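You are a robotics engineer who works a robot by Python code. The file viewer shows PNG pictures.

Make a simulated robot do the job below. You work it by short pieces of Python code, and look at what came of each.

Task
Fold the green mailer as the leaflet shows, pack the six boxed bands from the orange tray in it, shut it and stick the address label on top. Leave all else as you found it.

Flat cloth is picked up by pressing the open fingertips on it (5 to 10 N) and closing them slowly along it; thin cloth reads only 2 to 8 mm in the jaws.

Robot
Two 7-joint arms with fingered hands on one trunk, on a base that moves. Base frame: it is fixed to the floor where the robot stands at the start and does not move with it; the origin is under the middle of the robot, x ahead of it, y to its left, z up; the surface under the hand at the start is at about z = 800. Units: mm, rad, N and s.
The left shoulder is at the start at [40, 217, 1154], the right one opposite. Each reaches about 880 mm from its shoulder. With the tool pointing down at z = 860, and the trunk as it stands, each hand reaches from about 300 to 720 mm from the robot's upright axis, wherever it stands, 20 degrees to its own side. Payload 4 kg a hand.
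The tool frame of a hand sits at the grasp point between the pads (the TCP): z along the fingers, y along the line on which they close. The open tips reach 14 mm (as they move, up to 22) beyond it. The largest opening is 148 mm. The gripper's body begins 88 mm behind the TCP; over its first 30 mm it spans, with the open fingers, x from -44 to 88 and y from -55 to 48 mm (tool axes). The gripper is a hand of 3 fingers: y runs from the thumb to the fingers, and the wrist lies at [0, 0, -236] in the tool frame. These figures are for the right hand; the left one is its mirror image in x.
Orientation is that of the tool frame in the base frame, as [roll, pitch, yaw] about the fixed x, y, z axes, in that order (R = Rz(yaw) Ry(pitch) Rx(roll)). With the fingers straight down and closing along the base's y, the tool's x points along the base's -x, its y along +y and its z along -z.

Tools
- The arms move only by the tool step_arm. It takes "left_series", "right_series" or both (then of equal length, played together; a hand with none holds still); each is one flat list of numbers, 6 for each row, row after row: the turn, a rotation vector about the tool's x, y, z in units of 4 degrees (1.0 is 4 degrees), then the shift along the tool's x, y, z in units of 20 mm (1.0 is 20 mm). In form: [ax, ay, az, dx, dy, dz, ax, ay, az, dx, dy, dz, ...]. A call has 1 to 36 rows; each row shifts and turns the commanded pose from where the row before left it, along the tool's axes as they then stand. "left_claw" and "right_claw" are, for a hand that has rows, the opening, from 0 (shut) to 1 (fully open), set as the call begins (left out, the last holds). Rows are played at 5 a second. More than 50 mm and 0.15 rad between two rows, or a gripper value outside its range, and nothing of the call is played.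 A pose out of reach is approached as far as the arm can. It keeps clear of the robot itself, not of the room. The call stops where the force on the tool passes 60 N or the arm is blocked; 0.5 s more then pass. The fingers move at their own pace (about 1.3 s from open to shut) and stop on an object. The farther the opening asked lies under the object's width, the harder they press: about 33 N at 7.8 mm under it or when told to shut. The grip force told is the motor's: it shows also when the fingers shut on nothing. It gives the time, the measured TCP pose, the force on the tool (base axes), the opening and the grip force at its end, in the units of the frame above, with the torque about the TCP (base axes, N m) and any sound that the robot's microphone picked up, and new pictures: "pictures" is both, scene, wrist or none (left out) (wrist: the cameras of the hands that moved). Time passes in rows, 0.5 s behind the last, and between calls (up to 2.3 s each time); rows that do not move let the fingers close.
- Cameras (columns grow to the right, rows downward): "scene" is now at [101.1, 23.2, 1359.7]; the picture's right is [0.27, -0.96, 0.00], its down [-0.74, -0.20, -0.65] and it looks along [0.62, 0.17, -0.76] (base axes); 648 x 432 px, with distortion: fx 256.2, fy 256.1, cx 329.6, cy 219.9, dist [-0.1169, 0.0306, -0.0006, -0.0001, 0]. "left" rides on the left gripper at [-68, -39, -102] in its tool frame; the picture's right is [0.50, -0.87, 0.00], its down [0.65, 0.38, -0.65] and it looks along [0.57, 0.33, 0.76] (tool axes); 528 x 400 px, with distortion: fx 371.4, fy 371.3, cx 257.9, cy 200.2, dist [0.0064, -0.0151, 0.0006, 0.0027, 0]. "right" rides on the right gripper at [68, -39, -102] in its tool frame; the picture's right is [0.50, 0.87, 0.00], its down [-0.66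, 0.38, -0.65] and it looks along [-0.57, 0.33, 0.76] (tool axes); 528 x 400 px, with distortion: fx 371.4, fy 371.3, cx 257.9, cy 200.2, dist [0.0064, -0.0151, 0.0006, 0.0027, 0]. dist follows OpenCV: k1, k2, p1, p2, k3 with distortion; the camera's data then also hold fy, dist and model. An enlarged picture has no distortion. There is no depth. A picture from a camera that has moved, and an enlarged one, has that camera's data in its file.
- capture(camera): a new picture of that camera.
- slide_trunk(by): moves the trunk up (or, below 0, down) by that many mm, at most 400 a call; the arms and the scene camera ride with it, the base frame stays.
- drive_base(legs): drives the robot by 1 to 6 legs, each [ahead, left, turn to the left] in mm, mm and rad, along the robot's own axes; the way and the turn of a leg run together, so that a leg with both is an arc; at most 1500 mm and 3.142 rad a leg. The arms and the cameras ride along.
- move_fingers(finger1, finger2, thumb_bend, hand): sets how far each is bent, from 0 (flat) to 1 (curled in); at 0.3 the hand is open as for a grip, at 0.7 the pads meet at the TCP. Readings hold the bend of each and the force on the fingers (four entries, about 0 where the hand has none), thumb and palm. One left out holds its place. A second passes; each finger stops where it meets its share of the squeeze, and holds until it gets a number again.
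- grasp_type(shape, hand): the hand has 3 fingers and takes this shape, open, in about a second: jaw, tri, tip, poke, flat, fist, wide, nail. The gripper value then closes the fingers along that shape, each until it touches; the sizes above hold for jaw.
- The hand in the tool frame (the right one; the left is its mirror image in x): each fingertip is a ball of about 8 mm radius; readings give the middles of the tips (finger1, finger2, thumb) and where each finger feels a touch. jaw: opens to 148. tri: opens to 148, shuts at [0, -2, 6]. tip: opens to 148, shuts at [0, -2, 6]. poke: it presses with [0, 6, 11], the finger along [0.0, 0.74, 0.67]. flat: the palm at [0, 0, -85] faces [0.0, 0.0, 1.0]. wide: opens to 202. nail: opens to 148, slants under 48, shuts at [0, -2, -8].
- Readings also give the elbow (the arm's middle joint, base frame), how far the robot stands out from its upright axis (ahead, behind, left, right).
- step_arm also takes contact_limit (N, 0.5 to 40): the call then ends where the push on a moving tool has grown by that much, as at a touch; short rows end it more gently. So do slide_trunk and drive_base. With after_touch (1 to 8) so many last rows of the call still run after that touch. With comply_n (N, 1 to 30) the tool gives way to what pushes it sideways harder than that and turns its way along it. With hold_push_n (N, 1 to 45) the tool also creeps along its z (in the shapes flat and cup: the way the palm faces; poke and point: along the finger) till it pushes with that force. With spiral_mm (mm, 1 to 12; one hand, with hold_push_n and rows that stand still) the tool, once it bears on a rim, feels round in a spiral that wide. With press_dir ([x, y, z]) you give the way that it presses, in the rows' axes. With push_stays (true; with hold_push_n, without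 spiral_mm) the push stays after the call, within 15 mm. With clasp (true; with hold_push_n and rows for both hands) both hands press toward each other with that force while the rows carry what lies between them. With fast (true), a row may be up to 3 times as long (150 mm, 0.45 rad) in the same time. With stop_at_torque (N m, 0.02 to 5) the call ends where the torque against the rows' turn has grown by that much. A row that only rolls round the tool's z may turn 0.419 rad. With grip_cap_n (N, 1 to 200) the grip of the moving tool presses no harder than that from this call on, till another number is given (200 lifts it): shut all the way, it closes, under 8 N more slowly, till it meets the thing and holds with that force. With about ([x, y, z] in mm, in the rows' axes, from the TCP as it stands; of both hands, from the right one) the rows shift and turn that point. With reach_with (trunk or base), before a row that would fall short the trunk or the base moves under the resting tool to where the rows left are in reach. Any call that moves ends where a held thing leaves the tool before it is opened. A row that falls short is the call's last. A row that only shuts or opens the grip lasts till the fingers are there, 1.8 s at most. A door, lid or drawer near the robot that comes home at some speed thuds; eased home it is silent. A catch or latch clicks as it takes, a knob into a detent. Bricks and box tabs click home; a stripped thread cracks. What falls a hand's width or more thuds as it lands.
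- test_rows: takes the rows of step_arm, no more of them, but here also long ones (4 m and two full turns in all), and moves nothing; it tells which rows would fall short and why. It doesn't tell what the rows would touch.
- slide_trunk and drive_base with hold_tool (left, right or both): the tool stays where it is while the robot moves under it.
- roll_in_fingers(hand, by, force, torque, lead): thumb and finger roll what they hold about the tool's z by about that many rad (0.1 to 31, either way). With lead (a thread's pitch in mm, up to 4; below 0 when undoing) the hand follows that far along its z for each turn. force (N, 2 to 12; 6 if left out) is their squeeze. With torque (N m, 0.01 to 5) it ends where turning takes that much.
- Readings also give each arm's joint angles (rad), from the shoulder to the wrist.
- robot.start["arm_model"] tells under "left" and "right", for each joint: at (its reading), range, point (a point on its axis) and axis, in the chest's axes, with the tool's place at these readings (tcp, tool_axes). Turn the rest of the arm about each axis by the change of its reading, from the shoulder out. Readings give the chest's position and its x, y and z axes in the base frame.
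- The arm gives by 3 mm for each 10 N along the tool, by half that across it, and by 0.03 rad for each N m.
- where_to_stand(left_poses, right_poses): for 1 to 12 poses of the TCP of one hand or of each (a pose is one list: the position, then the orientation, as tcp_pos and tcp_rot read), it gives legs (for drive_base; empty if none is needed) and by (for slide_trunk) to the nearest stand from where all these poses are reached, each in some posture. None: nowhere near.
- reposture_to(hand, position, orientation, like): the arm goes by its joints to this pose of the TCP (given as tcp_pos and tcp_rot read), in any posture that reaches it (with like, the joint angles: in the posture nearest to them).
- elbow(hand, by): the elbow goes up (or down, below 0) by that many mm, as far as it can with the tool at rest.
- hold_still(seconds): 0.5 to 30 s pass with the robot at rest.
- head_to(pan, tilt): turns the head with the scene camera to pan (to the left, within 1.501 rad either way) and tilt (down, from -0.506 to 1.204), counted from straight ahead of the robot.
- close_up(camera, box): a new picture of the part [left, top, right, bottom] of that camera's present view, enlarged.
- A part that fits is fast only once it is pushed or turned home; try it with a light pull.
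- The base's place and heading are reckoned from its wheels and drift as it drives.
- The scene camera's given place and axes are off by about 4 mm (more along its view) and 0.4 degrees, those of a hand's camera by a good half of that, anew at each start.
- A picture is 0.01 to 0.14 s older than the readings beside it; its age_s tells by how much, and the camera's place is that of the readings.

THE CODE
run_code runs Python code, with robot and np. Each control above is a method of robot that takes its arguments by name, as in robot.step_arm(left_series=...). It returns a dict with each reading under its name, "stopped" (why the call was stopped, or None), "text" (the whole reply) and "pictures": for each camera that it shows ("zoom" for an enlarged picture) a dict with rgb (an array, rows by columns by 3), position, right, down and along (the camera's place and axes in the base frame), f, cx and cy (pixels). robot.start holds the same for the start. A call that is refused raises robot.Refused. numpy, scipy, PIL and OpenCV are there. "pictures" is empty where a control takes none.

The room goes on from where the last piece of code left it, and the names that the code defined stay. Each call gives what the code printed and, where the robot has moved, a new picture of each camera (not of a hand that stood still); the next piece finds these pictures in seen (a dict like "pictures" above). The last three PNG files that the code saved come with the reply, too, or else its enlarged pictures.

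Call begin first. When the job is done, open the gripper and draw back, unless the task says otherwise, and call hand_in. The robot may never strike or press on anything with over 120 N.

Request:
begin()

```text
The code runs in /workdir/runs/start0.
t: 0.0
left_tcp_pos: [385.3, 352.0, 1002.7]
left_tcp_rot: [-3.139, 0.001, -3.141]
left_ft_force: [0.3, 0.6, -0.3]
left_wrist_torque: [0.0, 0.03, 0.0]
left_grip_width: 147.7
left_finger_force: 0.0
left_shape: jaw
left_bend: [0.3, 0.3, 0.3]
left_finger forces: [0.0, 0.0, 0.0, 0.0, 0.1, 0.1]
left_fingertips: [[-71.1, 41.9, 6.0], [71.6, 41.5, 5.9], [0.0, -81.3, 6.4]]
left_joint angles: [1.62, 1.208, -1.319, 2.114, -2.232, 2.283, -1.471]
left_elbow: [198.6, 547.5, 1170.8]
right_tcp_pos: [452.4, 12.9, 1022.7]
right_tcp_rot: [3.141, -0.002, 3.139]
right_ft_force: [0.3, -0.5, -0.2]
right_wrist_torque: [0.04, 0.0, -0.01]
right_grip_width: 147.9
right_finger_force: 0.0
right_shape: jaw
right_bend: [0.3, 0.3, 0.3]
right_finger forces: [0.0, 0.0, 0.0, 0.0, 0.1, 0.1]
right_fingertips: [[70.9, 41.9, 5.8], [-71.0, 41.1, 5.5], [0.6, -82.3, 6.2]]
right_joint angles: [1.77, 0.206, -1.496, 1.679, -2.051, 2.042, 2.379]
right_elbow: [394.3, -261.4, 1228.3]
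trunk travel left (down, up): [-325.0, 181.0]
robot x, y, heading: [-0.7, -3.7, -0.003]
stands out: [535.0, 276.0, 621.0, 316.0]
chest position: [4.6, 2.3, 1153.1]
chest axes: [[1.0, 0.0, -0.0042], [0.0, 1.0, -0.0017], [0.0042, 0.0017, 1.0]]
head pan, tilt: [0.271, 0.864]
at 0 s; pictures: scene, right, left
```

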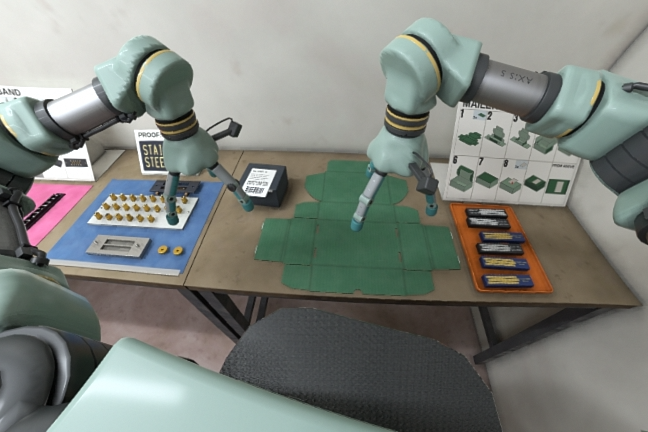

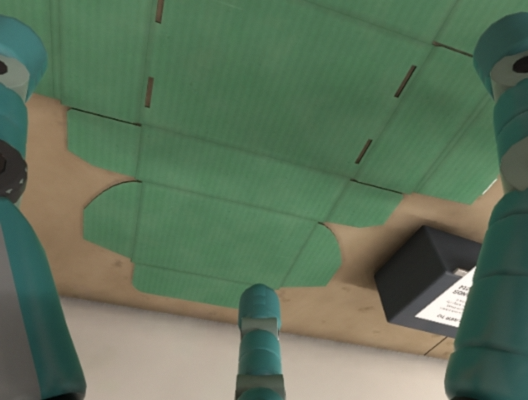

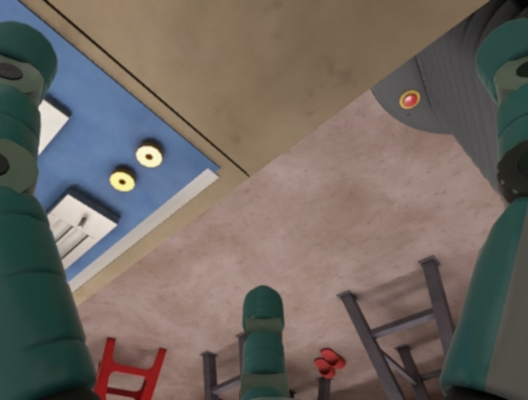

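```python
import json
print(robot.start.keys())
print(robot.start['arm_model'])
r=robot.close_up(camera='scene', box=[440,90,590,215])
print(r['text'])
from PIL import Image
Image.fromarray(r['pictures']['zoom']['rgb']).save('leaf.png')
r=robot.close_up(camera='scene', box=[235,145,480,305])
Image.fromarray(r['pictures']['zoom']['rgb']).save('blank.png')
print(r['text'])
```

```text
dict_keys(['stopped', 'text', 't', 'left_tcp_pos', 'left_tcp_rot', 'left_ft_force', 'left_wrist_torque', 'left_grip_width', 'left_finger_force', 'left_shape', 'left_bend', 'left_finger forces', 'left_fingertips', 'left_joint angles', 'left_elbow', 'right_tcp_pos', 'right_tcp_rot', 'right_ft_force', 'right_wrist_torque', 'right_grip_width', 'right_finger_force', 'right_shape', 'right_bend', 'right_finger forces', 'right_fingertips', 'right_joint angles', 'right_elbow', 'trunk travel left (down, up)', 'robot x, y, heading', 'stands out', 'chest position', 'chest axes', 'head pan, tilt', 'pictures', 'arm_model'])
{'left': {'at': [1.61879, 1.20864, -1.31999, 2.11412, -2.23193, 2.28219, -1.47184], 'range': [[-1.15192, 2.96706], [-0.40143, 2.56563], [-2.56563, 2.56563], [0.03491, 2.51327], [-2.86234, 2.86234], [-2.86234, 2.86234], [-3.00197, 3.00197]], 'point': [[35.1, 144.5, 1.2], [35.1, 214.6, 1.3], [73.9, 317.1, 3.5], [191.2, 545.8, 17.5], [265.7, 495.4, 44.1], [375.3, 348.5, 89.8], [375.7, 348.6, 34.8]], 'axis': [[0.0, -1.0, -0.0017], [-0.0522, -0.0017, 0.9986], [-0.3539, -0.9351, -0.0201], [0.2824, -0.0864, -0.9554], [-0.5802, 0.7777, -0.2418], [0.0817, 0.8605, 0.5029], [-0.0076, -0.0025, 1.0]], 'slides': [False, False, False, False, False, False, False], 'tcp': [377.1, 349.1, -145.9], 'tool_axes': [[-1.0, -0.0001, -0.0076], [-0.0001, 1.0, 0.0025], [0.0076, 0.0025, -1.0]]}, 'right': {'at': [1.77029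, 0.20612, -1.4954, 1.67901, -2.05006, 2.04238, 2.37836], 'range': [[-1.15192, 2.96706], [-0.40143, 2.56563], [-2.56563, 2.56563], [0.03491, 2.51327], [-2.86234, 2.86234], [-2.86234, 2.86234], [-3.00197, 3.00197]], 'point': [[35.1, -148.4, 0.7], [35.1, -218.5, 0.6], [140.2, -241.0, 22.3], [390.8, -264.1, 76.3], [427.2, -178.8, 91.0], [442.3, 8.6, 108.9], [442.7, 8.8, 53.9]], 'axis': [[0.0, -1.0, -0.0017], [0.2022, 0.0017, -0.9793], [0.9586, -0.205, 0.1976], [-0.2168, -0.0753, 0.9733], [0.0801, 0.9923, 0.0946], [-0.6209, 0.6021, -0.502], [0.0064, 0.0036, -1.0]], 'slides': [False, False, False, False, False, False, False], 'tcp': [443.8, 9.5, -126.8], 'tool_axes': [[-1.0, 0.0027, -0.0064], [0.0027, 1.0, 0.0037], [0.0064, 0.0036, -1.0]]}}
3.11 times; it has an f, cx and cy of its own
2.53 times; it has an f, cx and cy of its own
at 0 s; pictures: leaf.png, blank.png
```

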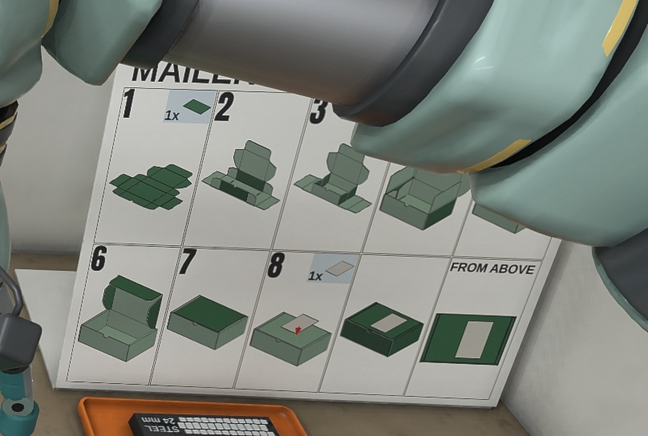

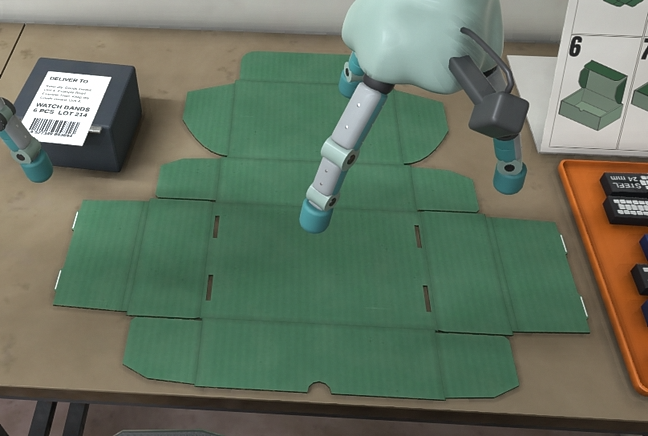

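```python
import numpy as np, cv2
from scipy.spatial.transform import Rotation as Rot
from PIL import Image, ImageDraw
np.set_printoptions(precision=1, suppress=True, linewidth=160)
S={'last':robot.start}
def upd(r):
    if 'left_tcp_pos' in r and 'right_tcp_pos' in r: S['last']=r
    else:
        d=dict(S['last']); d.update(r); S['last']=d
    return r
def rpy2R(a): return Rot.from_euler('xyz',a).as_matrix()
def R2rpy(R): return Rot.from_matrix(R).as_euler('xyz')
def pose(h):
    r=S['last']; return np.array(r[h+'_tcp_pos'],float), rpy2R(r[h+'_tcp_rot'])
CMD={h:pose(h) for h in ('left','right')}
def rows_between(p0,R0,p1,R1,n):
    rv=Rot.from_matrix(R0.T@R1).as_rotvec()
    out=[];p=p0.copy();R=R0.copy()
    for i in range(1,n+1):
        pn=p0+(p1-p0)*i/n; Rn=R0@Rot.from_rotvec(rv*i/n).as_matrix()
        out.append(np.r_[Rot.from_matrix(R.T@Rn).as_rotvec()/np.radians(4), R.T@(pn-p)/20])
        p,R=pn,Rn
    return out
def nrows(p0,R0,p1,R1,step=35,astep=0.12):
    a=np.linalg.norm(Rot.from_matrix(R0.T@R1).as_rotvec())
    return max(1,int(np.ceil(max(np.linalg.norm(p1-p0)/step,a/astep))))
def brief(r,hs=('left','right')):
    for h in hs:
        if h+'_tcp_pos' in r:
            print(h,'pos',r[h+'_tcp_pos'],'rot',r[h+'_tcp_rot'],'F',r.get(h+'_ft_force'),'w',r.get(h+'_grip_width'),'gf',r.get(h+'_finger_force'))
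    if r.get('stopped'): print('STOPPED',r['stopped'])
print(robot.start['pictures']['scene'].keys())
p,R=pose('right')
rows=rows_between(p,R,np.array([330,-330,1050.]),R,12)
print(robot.test_rows(right_series=list(np.ravel(rows)))['text'])
```

```text
dict_keys(['position', 'right', 'down', 'along', 'f', 'cx', 'cy', 'fy', 'dist', 'model', 'age_s', 'rgb'])
every row is in reach
right fingertips at the last pose, as now bent (base frame): [[258.0, -290.0, 1045.0], [400.0, -290.0, 1045.0], [329.0, -413.0, 1045.0]]
at 0 s; pictures: scene
```

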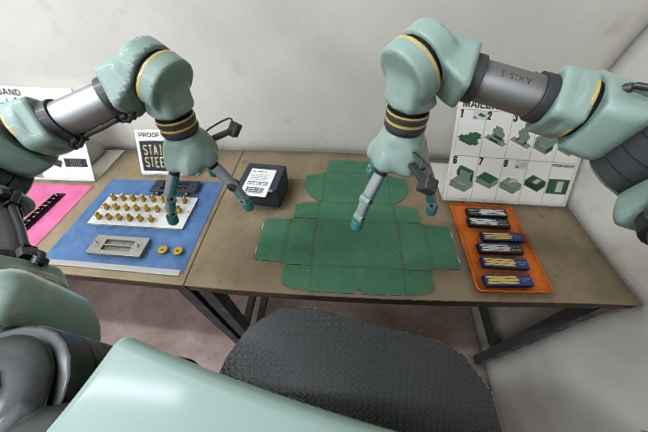

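```python
def Kd(pic):
    K=np.array([[pic['f'],0,pic['cx']],[0,pic.get('fy',pic['f']),pic['cy']],[0,0,1.]])
    d=np.array(pic['dist'],float) if pic.get('dist') is not None else np.zeros(5)
    return K,d
def ray(pic,u,v):
    K,d=Kd(pic)
    x,y=cv2.undistortPointsIter(np.array([[[u,v]]],float),K,d,None,None,(cv2.TERM_CRITERIA_COUNT|cv2.TERM_CRITERIA_EPS,100,1e-9))[0,0]
    v=x*np.array(pic['right'])+y*np.array(pic['down'])+np.array(pic['along'])
    return np.array(pic['position'],float), v/np.linalg.norm(v)
def onz(pic,u,v,z=800):
    o,d=ray(pic,u,v); return o+d*(z-o[2])/d[2]
def proj(pic,P):
    P=np.atleast_2d(np.array(P,float)); K,d=Kd(pic)
    M=np.array([pic['right'],pic['down'],pic['along']],float)
    Q=(P-np.array(pic['position']))@M.T
    uv,_=cv2.projectPoints(Q,np.zeros(3),np.zeros(3),K,d)
    return uv[:,0,:]
def tri(obs):
    A=np.zeros((3,3));b=np.zeros(3)
    rs=[ray(*o) for o in obs]
    for o,d in rs:
        M=np.eye(3)-np.outer(d,d);A+=M;b+=M@o
    P=np.linalg.solve(A,b)
    return P,[np.linalg.norm(np.cross(P-o,d)) for o,d in rs]
def ortho(pic,x0,x1,y0,y1,z=800,s=2.0,grid=50):
    # picture: up=+x, right=-y
    H=int((x1-x0)*s);W=int((y1-y0)*s)
    X,Y=np.meshgrid(x1-(np.arange(H)+.5)/s,y1-(np.arange(W)+.5)/s,indexing='ij')
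    P=np.c_[X.ravel(),Y.ravel(),np.full(X.size,z)]
    M=np.array([pic['right'],pic['down'],pic['along']],float)
    Q=(P-np.array(pic['position']))@M.T
    K,d=Kd(pic)
    x=Q[:,0]/Q[:,2];y=Q[:,1]/Q[:,2];r2=x*x+y*y
    rad=1+d[0]*r2+d[1]*r2**2+d[4]*r2**3
    xd=x*rad+2*d[2]*x*y+d[3]*(r2+2*x*x);yd=y*rad+d[2]*(r2+2*y*y)+2*d[3]*x*y
    u=K[0,0]*xd+K[0,2];v=K[1,1]*yd+K[1,2]
    u[Q[:,2]<=0]=-100
    im=cv2.remap(np.ascontiguousarray(pic['rgb']),u.reshape(H,W).astype('f4'),v.reshape(H,W).astype('f4'),cv2.INTER_CUBIC)
    if grid:
        for gx in np.arange(np.ceil(x0/grid)*grid,x1,grid):
            r=int((x1-gx)*s); cv2.putText(im,str(int(gx)),(2,r-2),0,0.4,(255,255,0),1)
            for gy in np.arange(np.ceil(y0/grid)*grid,y1,grid):
                c=int((y1-gy)*s); cv2.drawMarker(im,(c,r),(255,255,0),cv2.MARKER_CROSS,6,1)
        for gy in np.arange(np.ceil(y0/grid)*grid,y1,grid):
            c=int((y1-gy)*s); cv2.putText(im,str(int(gy)),(c-10,12),0,0.4,(255,255,0),1)
    return im
def save(im,n): Image.fromarray(im).save(n)
sc=robot.start['pictures']['scene']
for n,(u,v) in dict(corner=(642,305),frontL=(185,286),backL=(243,151),rw=(580,215),leafL=(446,200),leafR=(566,207)).items(): print(n,onz(sc,u,v))
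print('floor wall',onz(sc,483,365,0),onz(sc,505,430,0))
save(ortho(sc,250,900,-520,520,800,1.2),'o.png')
```

```text
corner [ 497.7 -660.5  800. ]
frontL [259.6 432.2 800. ]
backL [800.  558.5 800. ]
rw [ 791.8 -622.   800. ]
leafL [ 733.9 -181.7  800. ]
leafR [ 818.  -585.6  800. ]
floor wall [ 504.9 -653.3    0. ] [ 252.3 -732.3    0. ]
at 0 s; pictures: o.png
```

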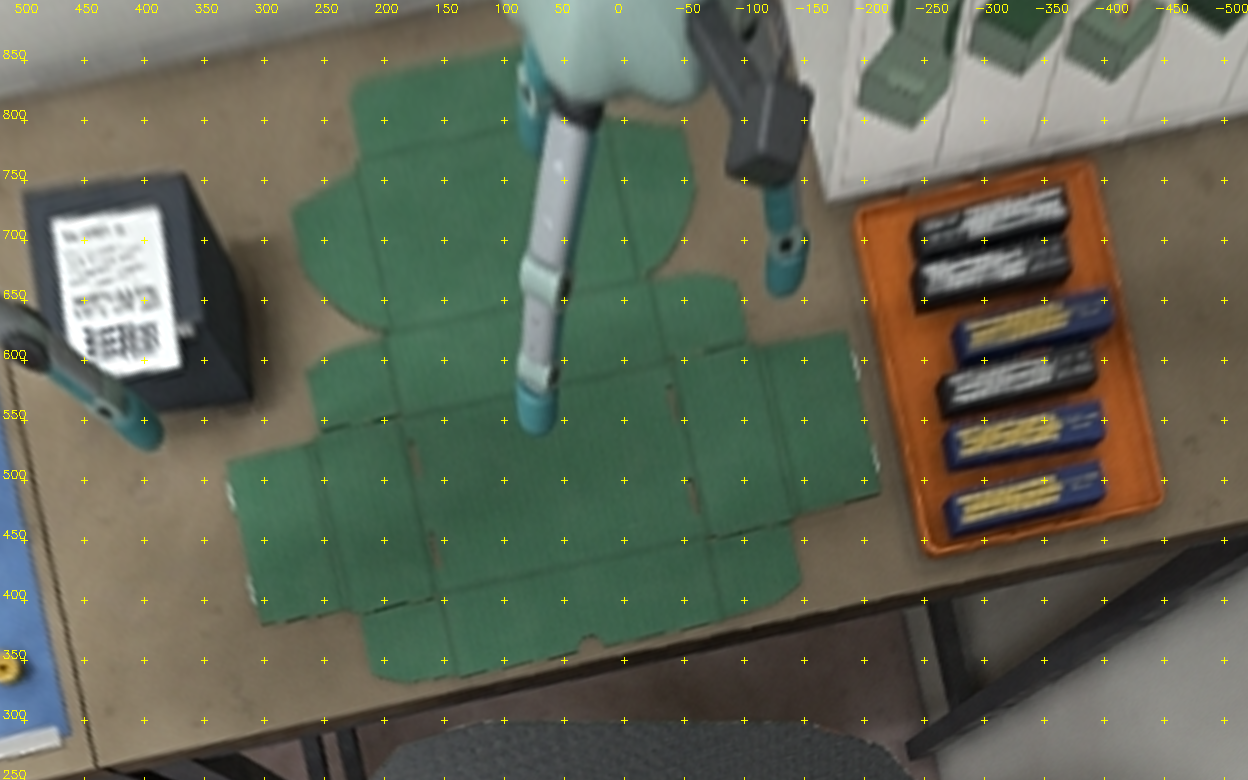

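```python
def play(seq,claw=None,**kw):
    # seq: {hand:[(p,R),...]} absolute commanded poses, one per row
    n=max(len(v) for v in seq.values())
    res=None
    for s0 in range(0,n,36):
        args={}
        m=min(36,n-s0)
        for h,v in seq.items():
            v=list(v)+[v[-1]]*(n-len(v))
            p,R=CMD[h];rows=[]
            for pn,Rn in v[s0:s0+m]:
                rows.append(np.r_[Rot.from_matrix(R.T@Rn).as_rotvec()/np.radians(4), R.T@(np.array(pn)-p)/20]);p,R=np.array(pn,float),Rn
            args[h+'_series']=[float(x) for x in np.ravel(rows)]
            args['_'+h]=(p,R)
            if claw and h in claw and claw[h] is not None: args[h+'_claw']=claw[h]
        ends={h:args.pop('_'+h) for h in seq}
        res=upd(robot.step_arm(**args,**kw))
        for h in seq:
            CMD[h]=ends[h]
            if res.get('stopped') or kw.get('hold_push_n') or kw.get('comply_n'): CMD[h]=pose(h)
        if res.get('stopped'): break
    return res
def interp(p0,R0,p1,R1,n):
    rv=Rot.from_matrix(R0.T@R1).as_rotvec();p1=np.array(p1,float)
    return [(p0+(p1-p0)*i/n,R0@Rot.from_rotvec(rv*i/n).as_matrix()) for i in range(1,n+1)]
def path(h,wps,step=35,astep=0.12):
    p,R=CMD[h];out=[]
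    for w in wps:
        p1=np.array(w[0],float) if w[0] is not None else p;R1=w[1] if w[1] is not None else R
        n=w[2] if len(w)>2 else nrows(p,R,p1,R1,step,astep)
        out+=interp(p,R,p1,R1,n);p,R=p1,R1
    return out
def go(h,p=None,R=None,claw=None,step=35,astep=0.12,**kw):
    r=play({h:path(h,[(p,R)],step,astep)},{h:claw},**kw);brief(r,[h]);return r
def sync():
    for h in CMD: CMD[h]=pose(h)
r=go('right',[300,-200,1030])
print(r['text'])
r=upd(robot.head_to(pan=-0.3,tilt=0.6))
```

```text
right pos [298.4, -202.2, 1030.4] rot [3.141, -0.003, 3.139] F [-0.2, -0.2, 0.7] w 147.9 gf 0.0
t: 3.0
left_tcp_pos: [386.5, 351.7, 1002.8]
left_tcp_rot: [-3.139, -0.001, -3.141]
left_ft_force: [-0.1, -0.1, 0.0]
left_wrist_torque: [-0.04, -0.02, -0.01]
left_grip_width: 147.7
left_finger_force: 0.1
left_shape: jaw
left_bend: [0.3, 0.3, 0.3]
left_finger forces: [0.0, 0.0, 0.1, 0.0, 0.1, 0.1]
left_fingertips: [[-71.1, 41.9, 6.0], [71.6, 41.5, 5.9], [0.0, -81.3, 6.4]]
left_joint angles: [1.616, 1.208, -1.321, 2.11, -2.231, 2.279, -1.475]
left_elbow: [198.6, 547.5, 1170.8]
right_tcp_pos: [298.4, -202.2, 1030.4]
right_tcp_rot: [3.141, -0.003, 3.139]
right_ft_force: [-0.2, -0.2, 0.7]
right_wrist_torque: [0.02, -0.01, -0.05]
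right_grip_width: 147.9
right_finger_force: 0.0
right_shape: jaw
right_bend: [0.3, 0.3, 0.3]
right_finger forces: [0.1, 0.0, 0.0, 0.2, 0.0, 0.0]
right_fingertips: [[70.9, 41.9, 5.8], [-71.0, 41.1, 5.5], [0.6, -82.3, 6.2]]
right_joint angles: [1.778, 0.871, -1.309, 2.478, -1.885, 2.126, 2.498]
right_elbow: [292.2, -475.1, 1213.0]
right joints allow a turn about the tool's z of: [0.524, -5.585]
trunk travel left (down, up): [-325.0, 181.0]
robot x, y, heading: [-0.7, -3.7, -0.003]
stands out: [480.0, 276.0, 620.0, 547.0]
chest position: [4.0, 1.1, 1152.8]
chest axes: [[1.0, 0.0, -0.0036], [0.0, 1.0, -0.0006], [0.0036, 0.0006, 1.0]]
head pan, tilt: [0.271, 0.864]
at 4 s; pictures: scene, right
```

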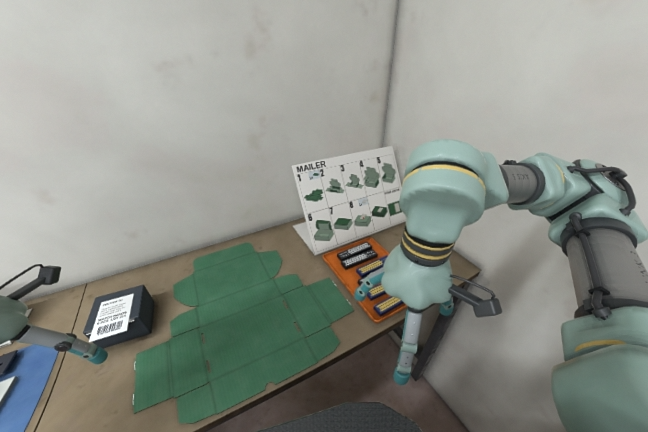

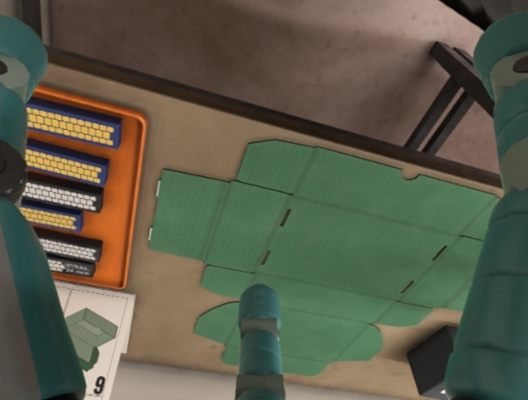

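```python
def zoom(cam,box,name=None,scale=1):
    r=robot.close_up(camera=cam,box=[int(round(b)) for b in box]);z=r['pictures']['zoom']
    if name:
        im=z['rgb']
        if scale!=1: im=cv2.resize(im,None,fx=scale,fy=scale,interpolation=cv2.INTER_CUBIC)
        save(im,name)
    return z
z=zoom('scene',[290,155,368,207],'a.png',2)
z=zoom('scene',[335,145,413,197],'b.png',2)
z=zoom('scene',[300,190,408,262],'c.png',2)
```

```text
at 4 s; pictures: a.png, b.png, c.png
```

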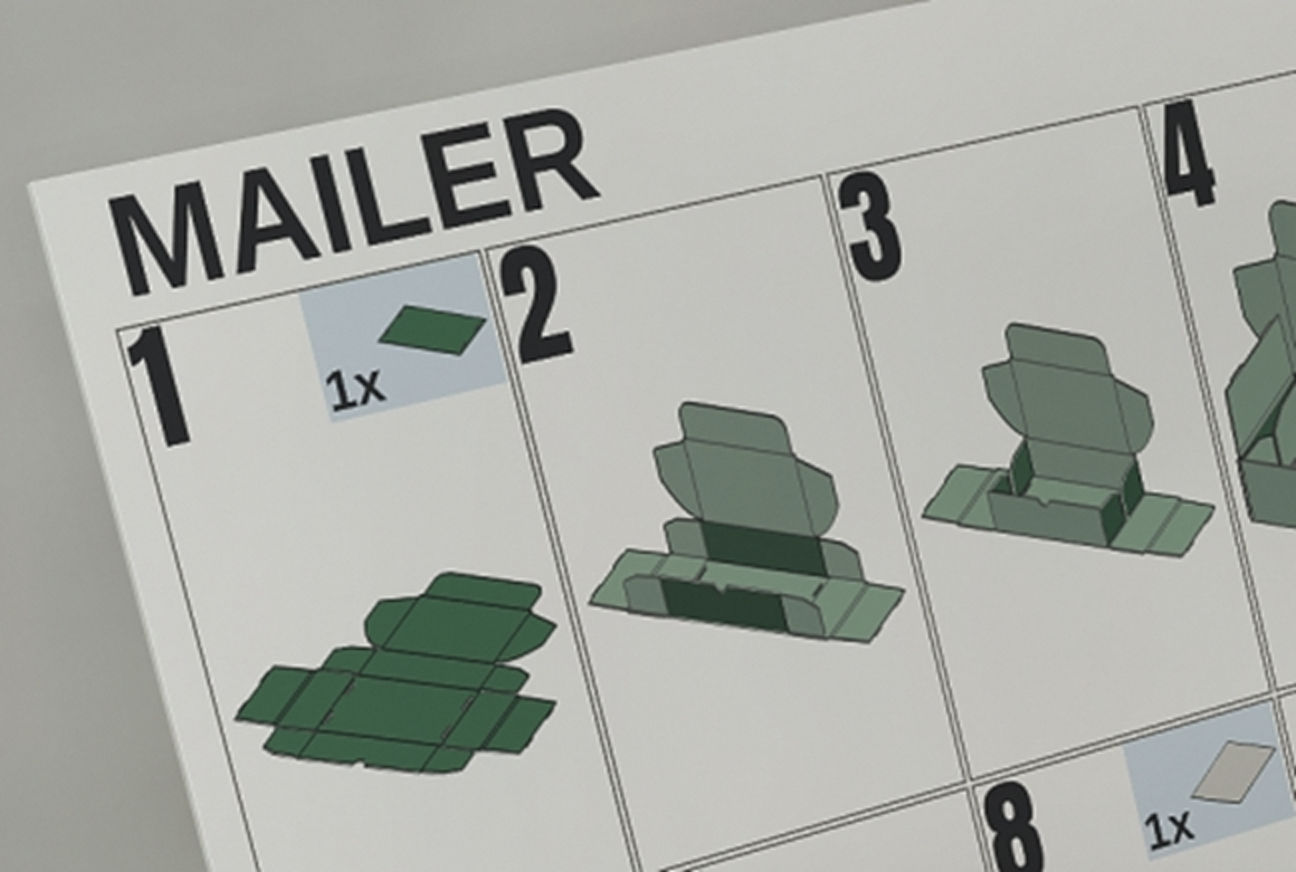

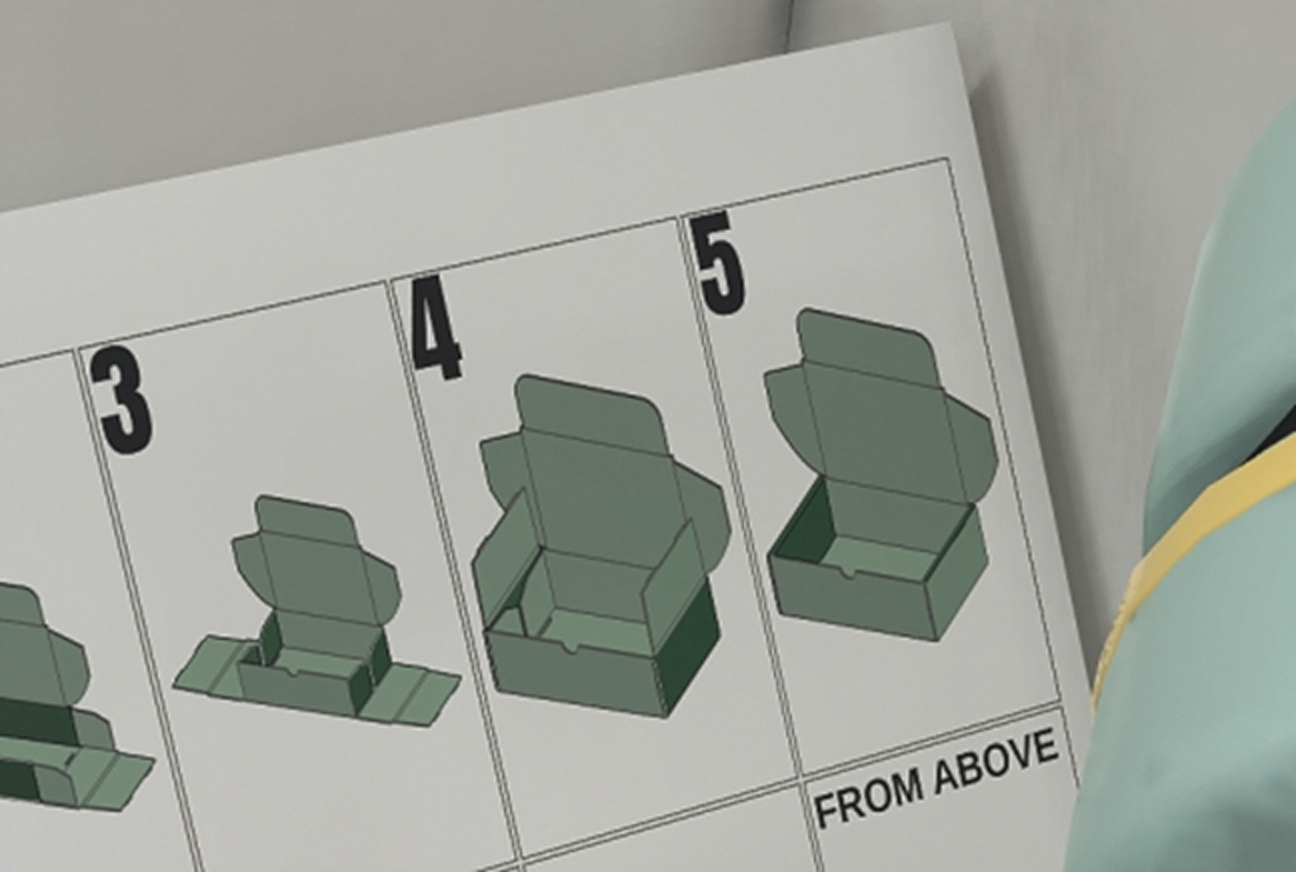

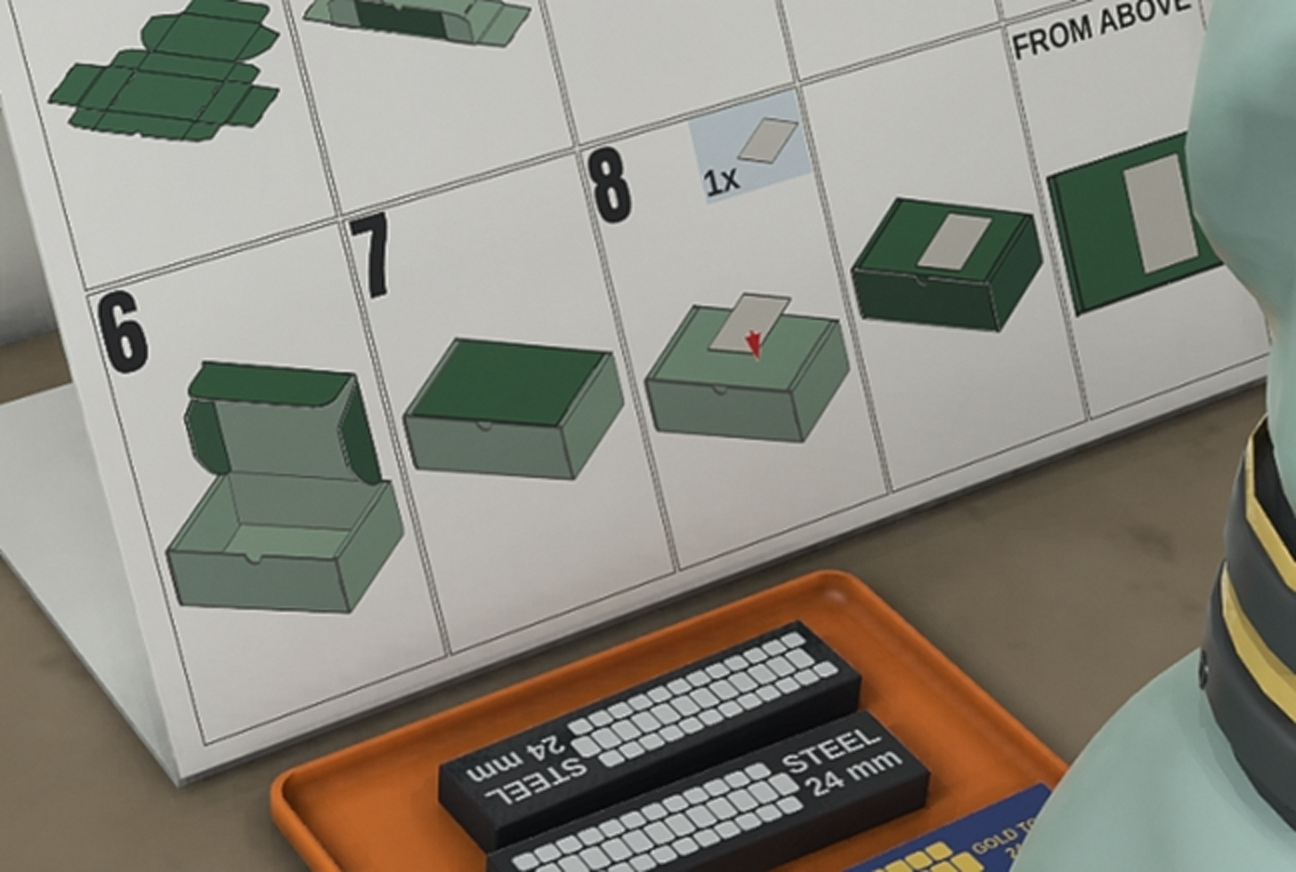

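```python
r=upd(robot.head_to(pan=0.15,tilt=0.85))
sc=r['pictures']['scene']
uv=proj(sc,[[380,330,800],[520,340,800],[860,230,800],[870,0,800],[480,-220,800],[330,200,800]])
print(uv)
z=zoom('scene',[uv[:,0].min()-5,uv[:,1].min()-5,uv[:,0].max()+5,uv[:,1].max()+5],'a.png',2)
print({k:v for k,v in z.items() if k!='rgb'},z['rgb'].shape)
save(ortho(z,300,900,-250,380,802,2),'o.png')
```

```text
[[222.1 269.4]
 [238.5 226.9]
 [301.7 159.8]
 [364.5 163.8]
 [440.3 263.5]
 [264.8 295.7]]
{'position': array([ 102.8,   12.5, 1360.8]), 'right': array([ 0.1, -1. ,  0. ]), 'down': array([-0.7, -0.1, -0.7]), 'along': array([ 0.6,  0.1, -0.8]), 'f': 702.8, 'cx': 319.7, 'cy': 194.4, 'age_s': 0.021} (436, 648, 3)
at 6 s; pictures: scene, a.png, o.png
```

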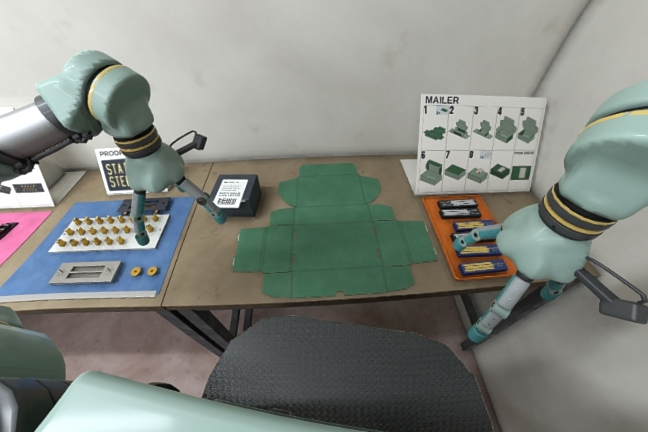

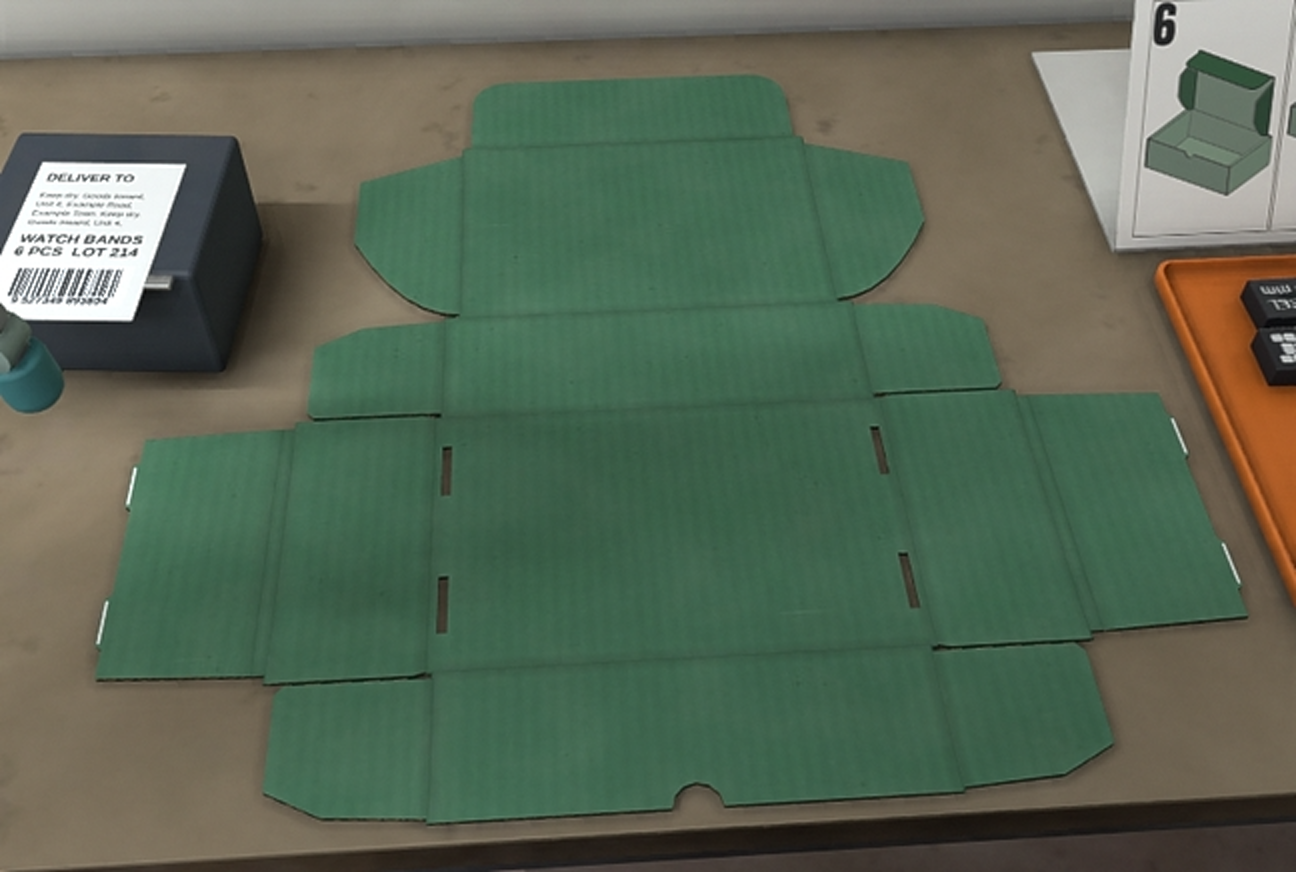

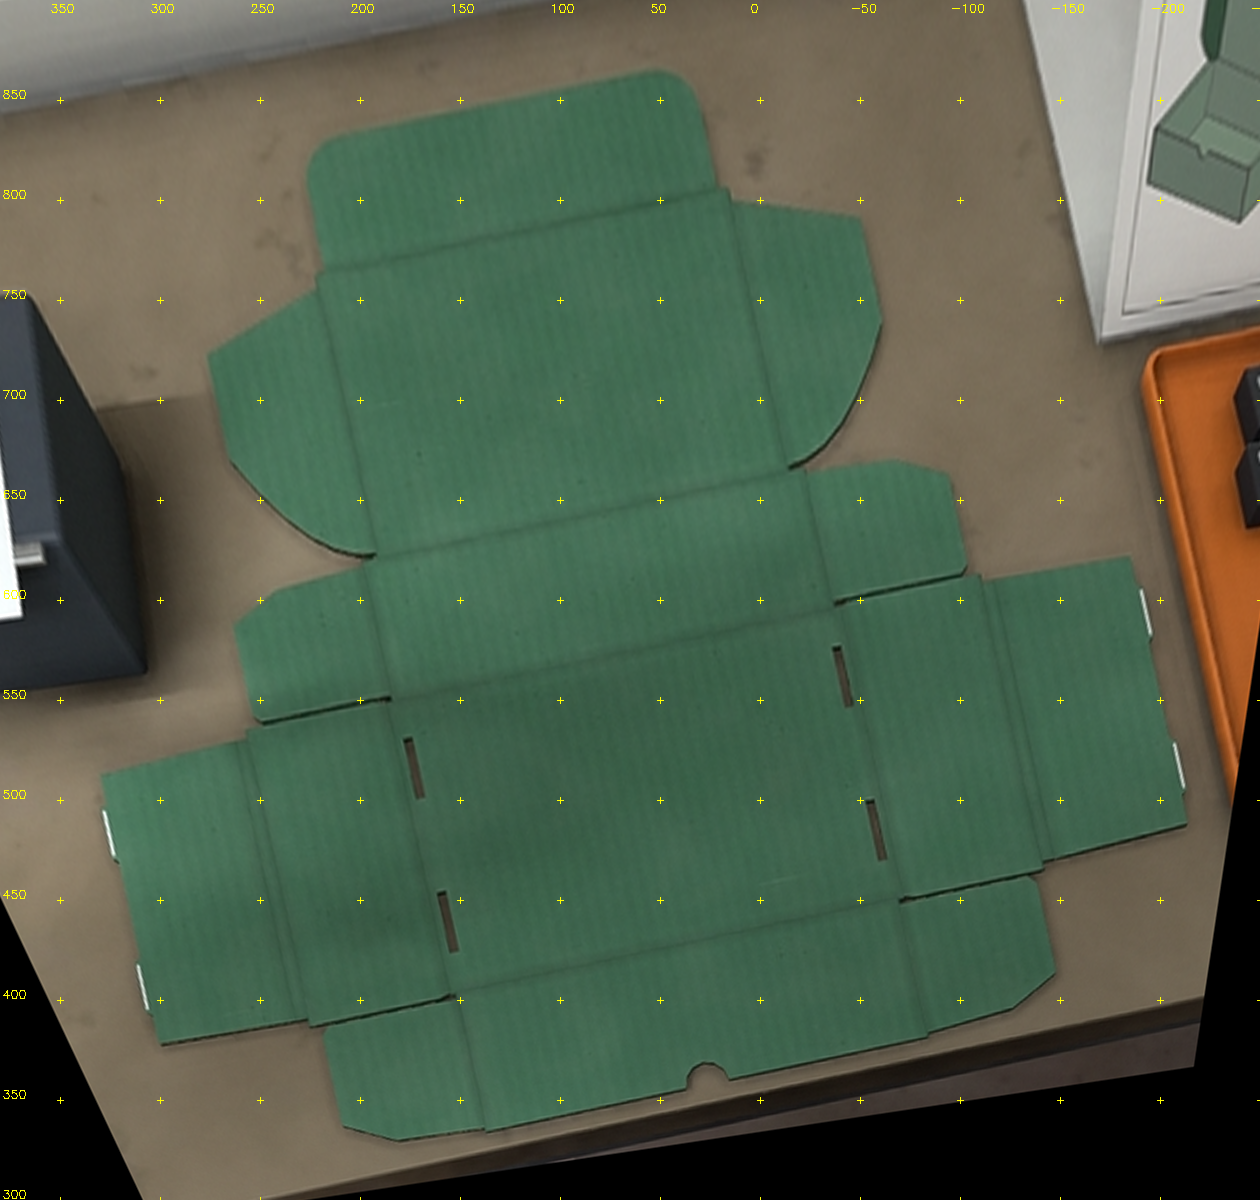

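```python
TH=np.radians(11.9); W0=np.array([500.1,56.9,800.]); RW=Rot.from_euler('z',TH).as_matrix()
def W(a,b,c=0): return W0+RW@np.array([a,b,c],float)
def toW(p): return (np.array(p,float)-W0)@RW
def orthoW(pic,a0,a1,b0,b1,c=2,s=2.0,grid=50):
    q=dict(pic)
    q['position']=toW(pic['position'])
    for k in ('right','down','along'): q[k]=np.array(pic[k])@RW
    return ortho(q,a0,a1,b0,b1,c,s,grid)
save(orthoW(z,-170,370,-290,290,2,2.2),'o.png')
def fing(r,h): print(r.get(h+'_shape'),r[h+'_bend'],r[h+'_fingertips'],r[h+'_grip_width'])
ims=[]
for sh in ['nail','poke','flat','fist']:
    r=upd(robot.grasp_type(shape=sh,hand='left'));fing(r,'left')
    zz=zoom('scene',[110,140,260,260]);ims.append(zz['rgb'])
save(np.vstack([np.hstack(ims[:2]),np.hstack(ims[2:])]),'a.png')
```

```text
nail [0.3, 0.3, 0.3] [[-71.1, 41.9, 6.0], [71.6, 41.5, 5.9], [0.0, -81.3, 6.4]] 147.7
poke [0.78, 0.78, 0.9] [[-14.2, 8.0, -28.9], [15.4, 8.6, -30.9], [0.3, 2.0, 5.1]] 0.1
flat [0.61, 0.61, 0.83] [[-13.9, 11.9, 13.8], [15.0, 7.6, 15.7], [-0.1, 31.2, -9.2]] 142.0
fist [0.87, 0.97, 1.0] [[14.8, -11.8, -18.9], [-14.2, -22.8, -38.6], [0.1, 35.2, -35.9]] 0.0
at 10 s; pictures: scene, left, o.png, a.png
```

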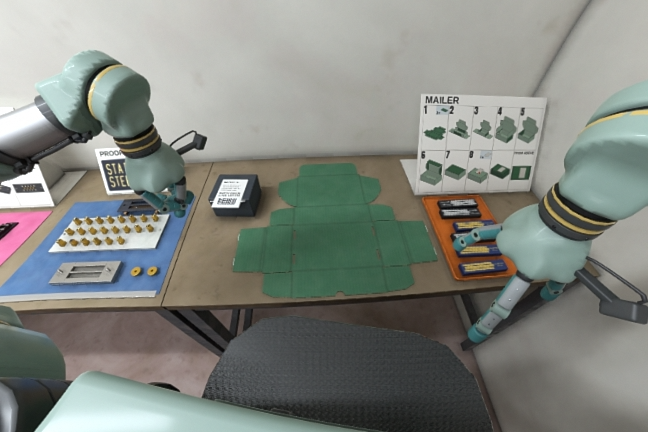

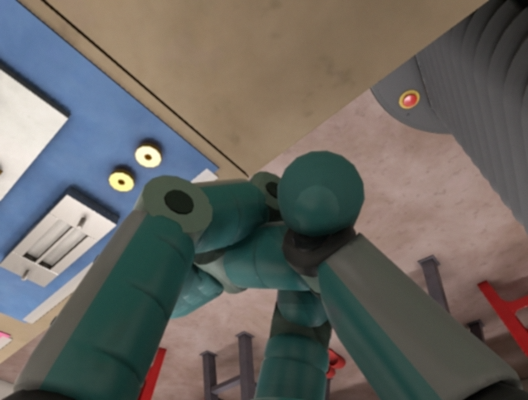

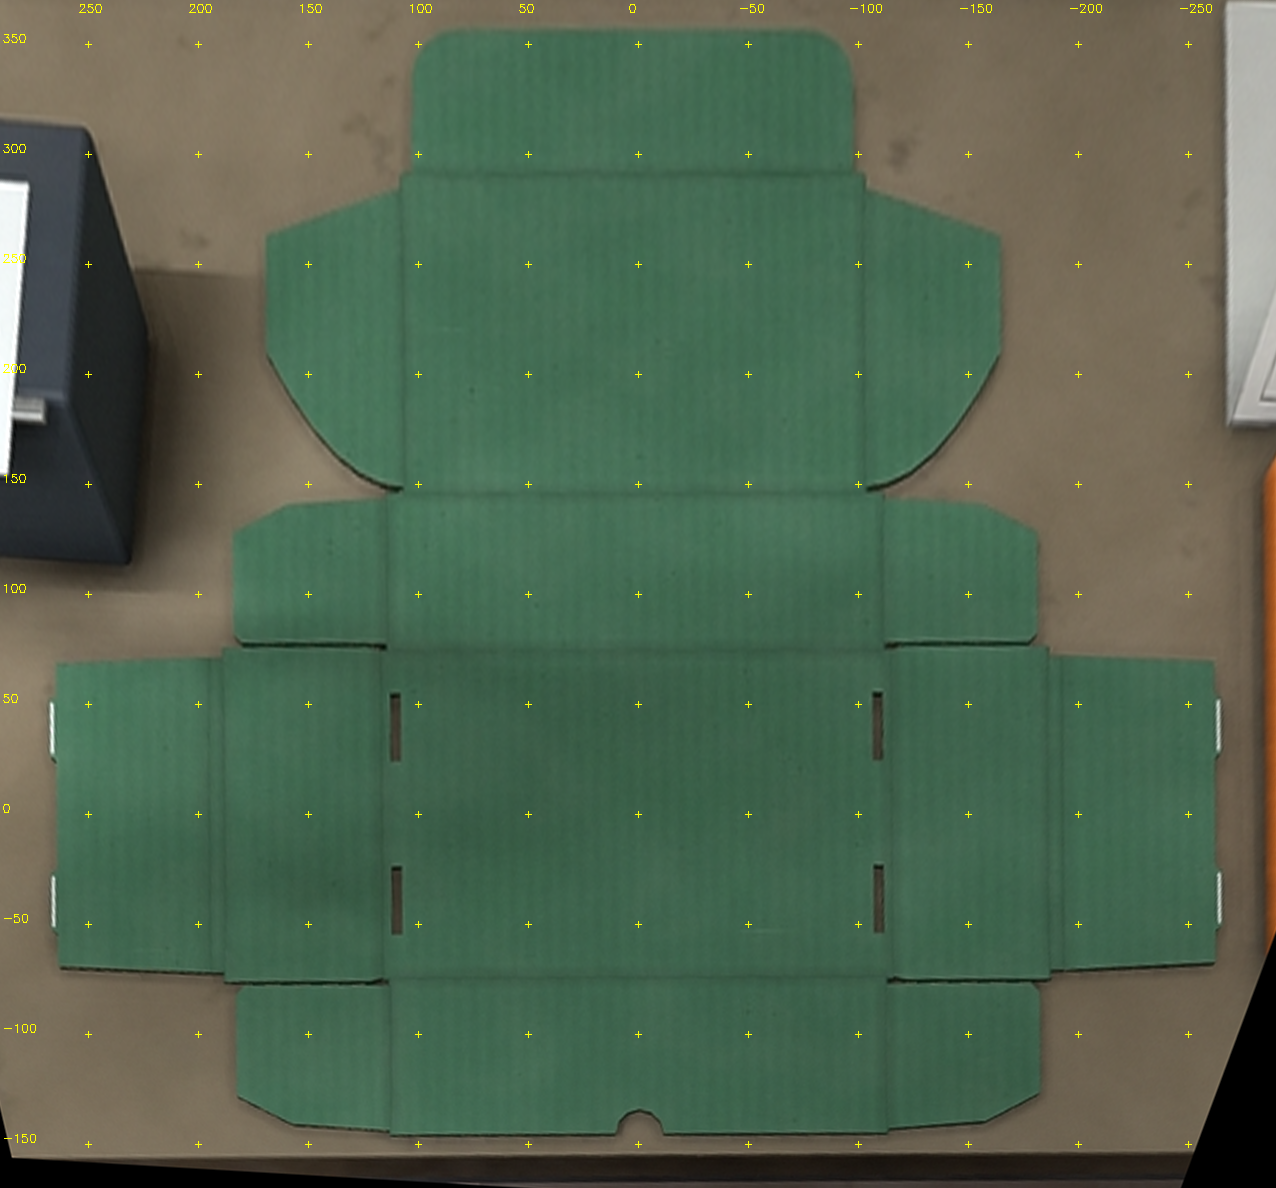

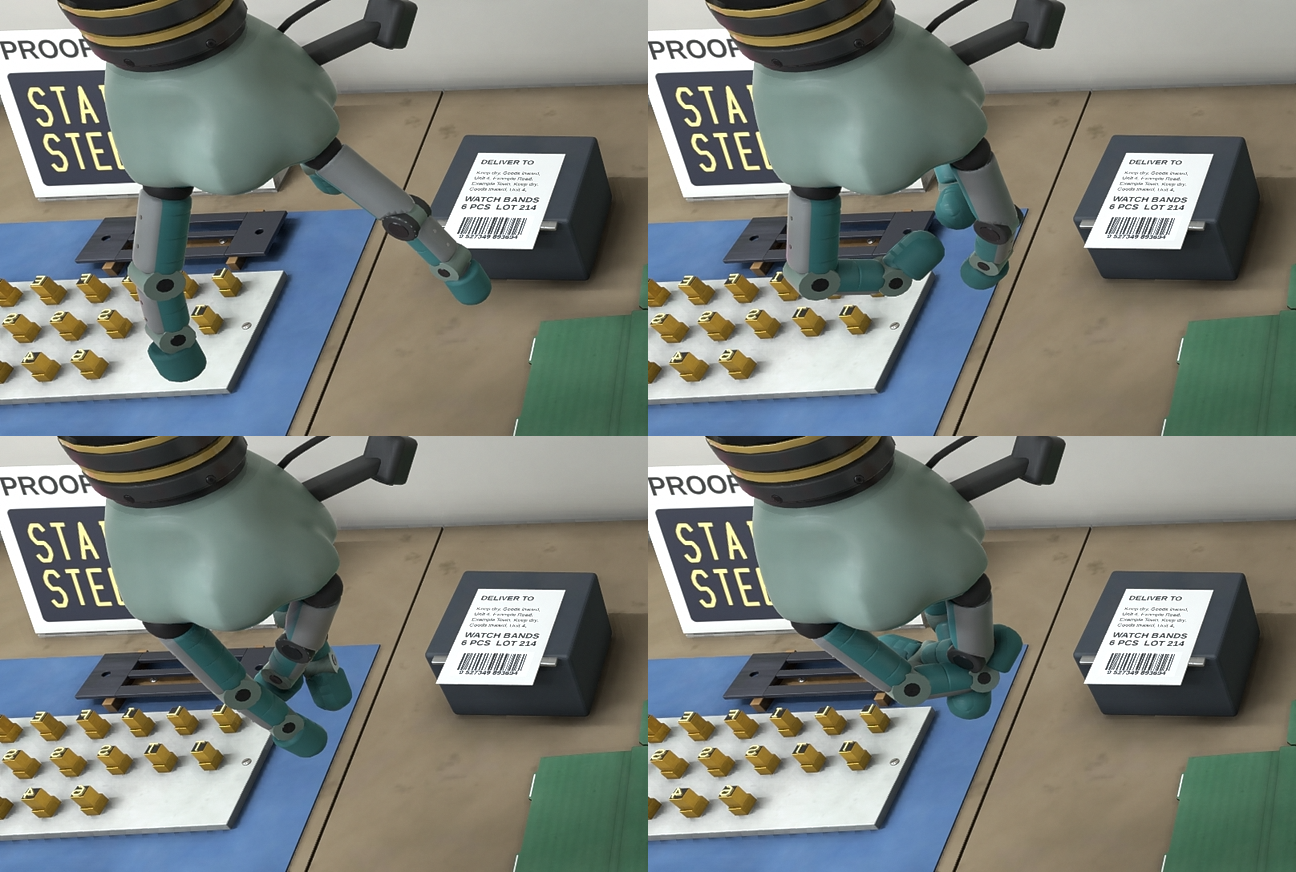

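```python
r=upd(robot.grasp_type(shape='jaw',hand='left'));fing(r,'left');print(r['left_finger forces'])
r=upd(robot.hold_still(seconds=1));fing(r,'left');print(r['left_finger forces'])
zoom('scene',[110,140,260,260],'a.png',1.5)
```

```text
jaw [0.37, 0.38, 0.27] [[-60.7, 31.7, 10.3], [57.9, 30.4, 10.8], [0.1, -72.0, 8.8]] 147.0
[0.0, 0.0, 0.0, 0.0, 0.0, 0.0]
jaw [0.3, 0.3, 0.3] [[-71.4, 41.3, 6.2], [70.2, 40.9, 5.7], [0.4, -82.8, 6.1]] 147.5
[0.0, 0.0, 0.0, 0.1, 0.0, 0.0]
at 12 s; pictures: scene, left, a.png
```

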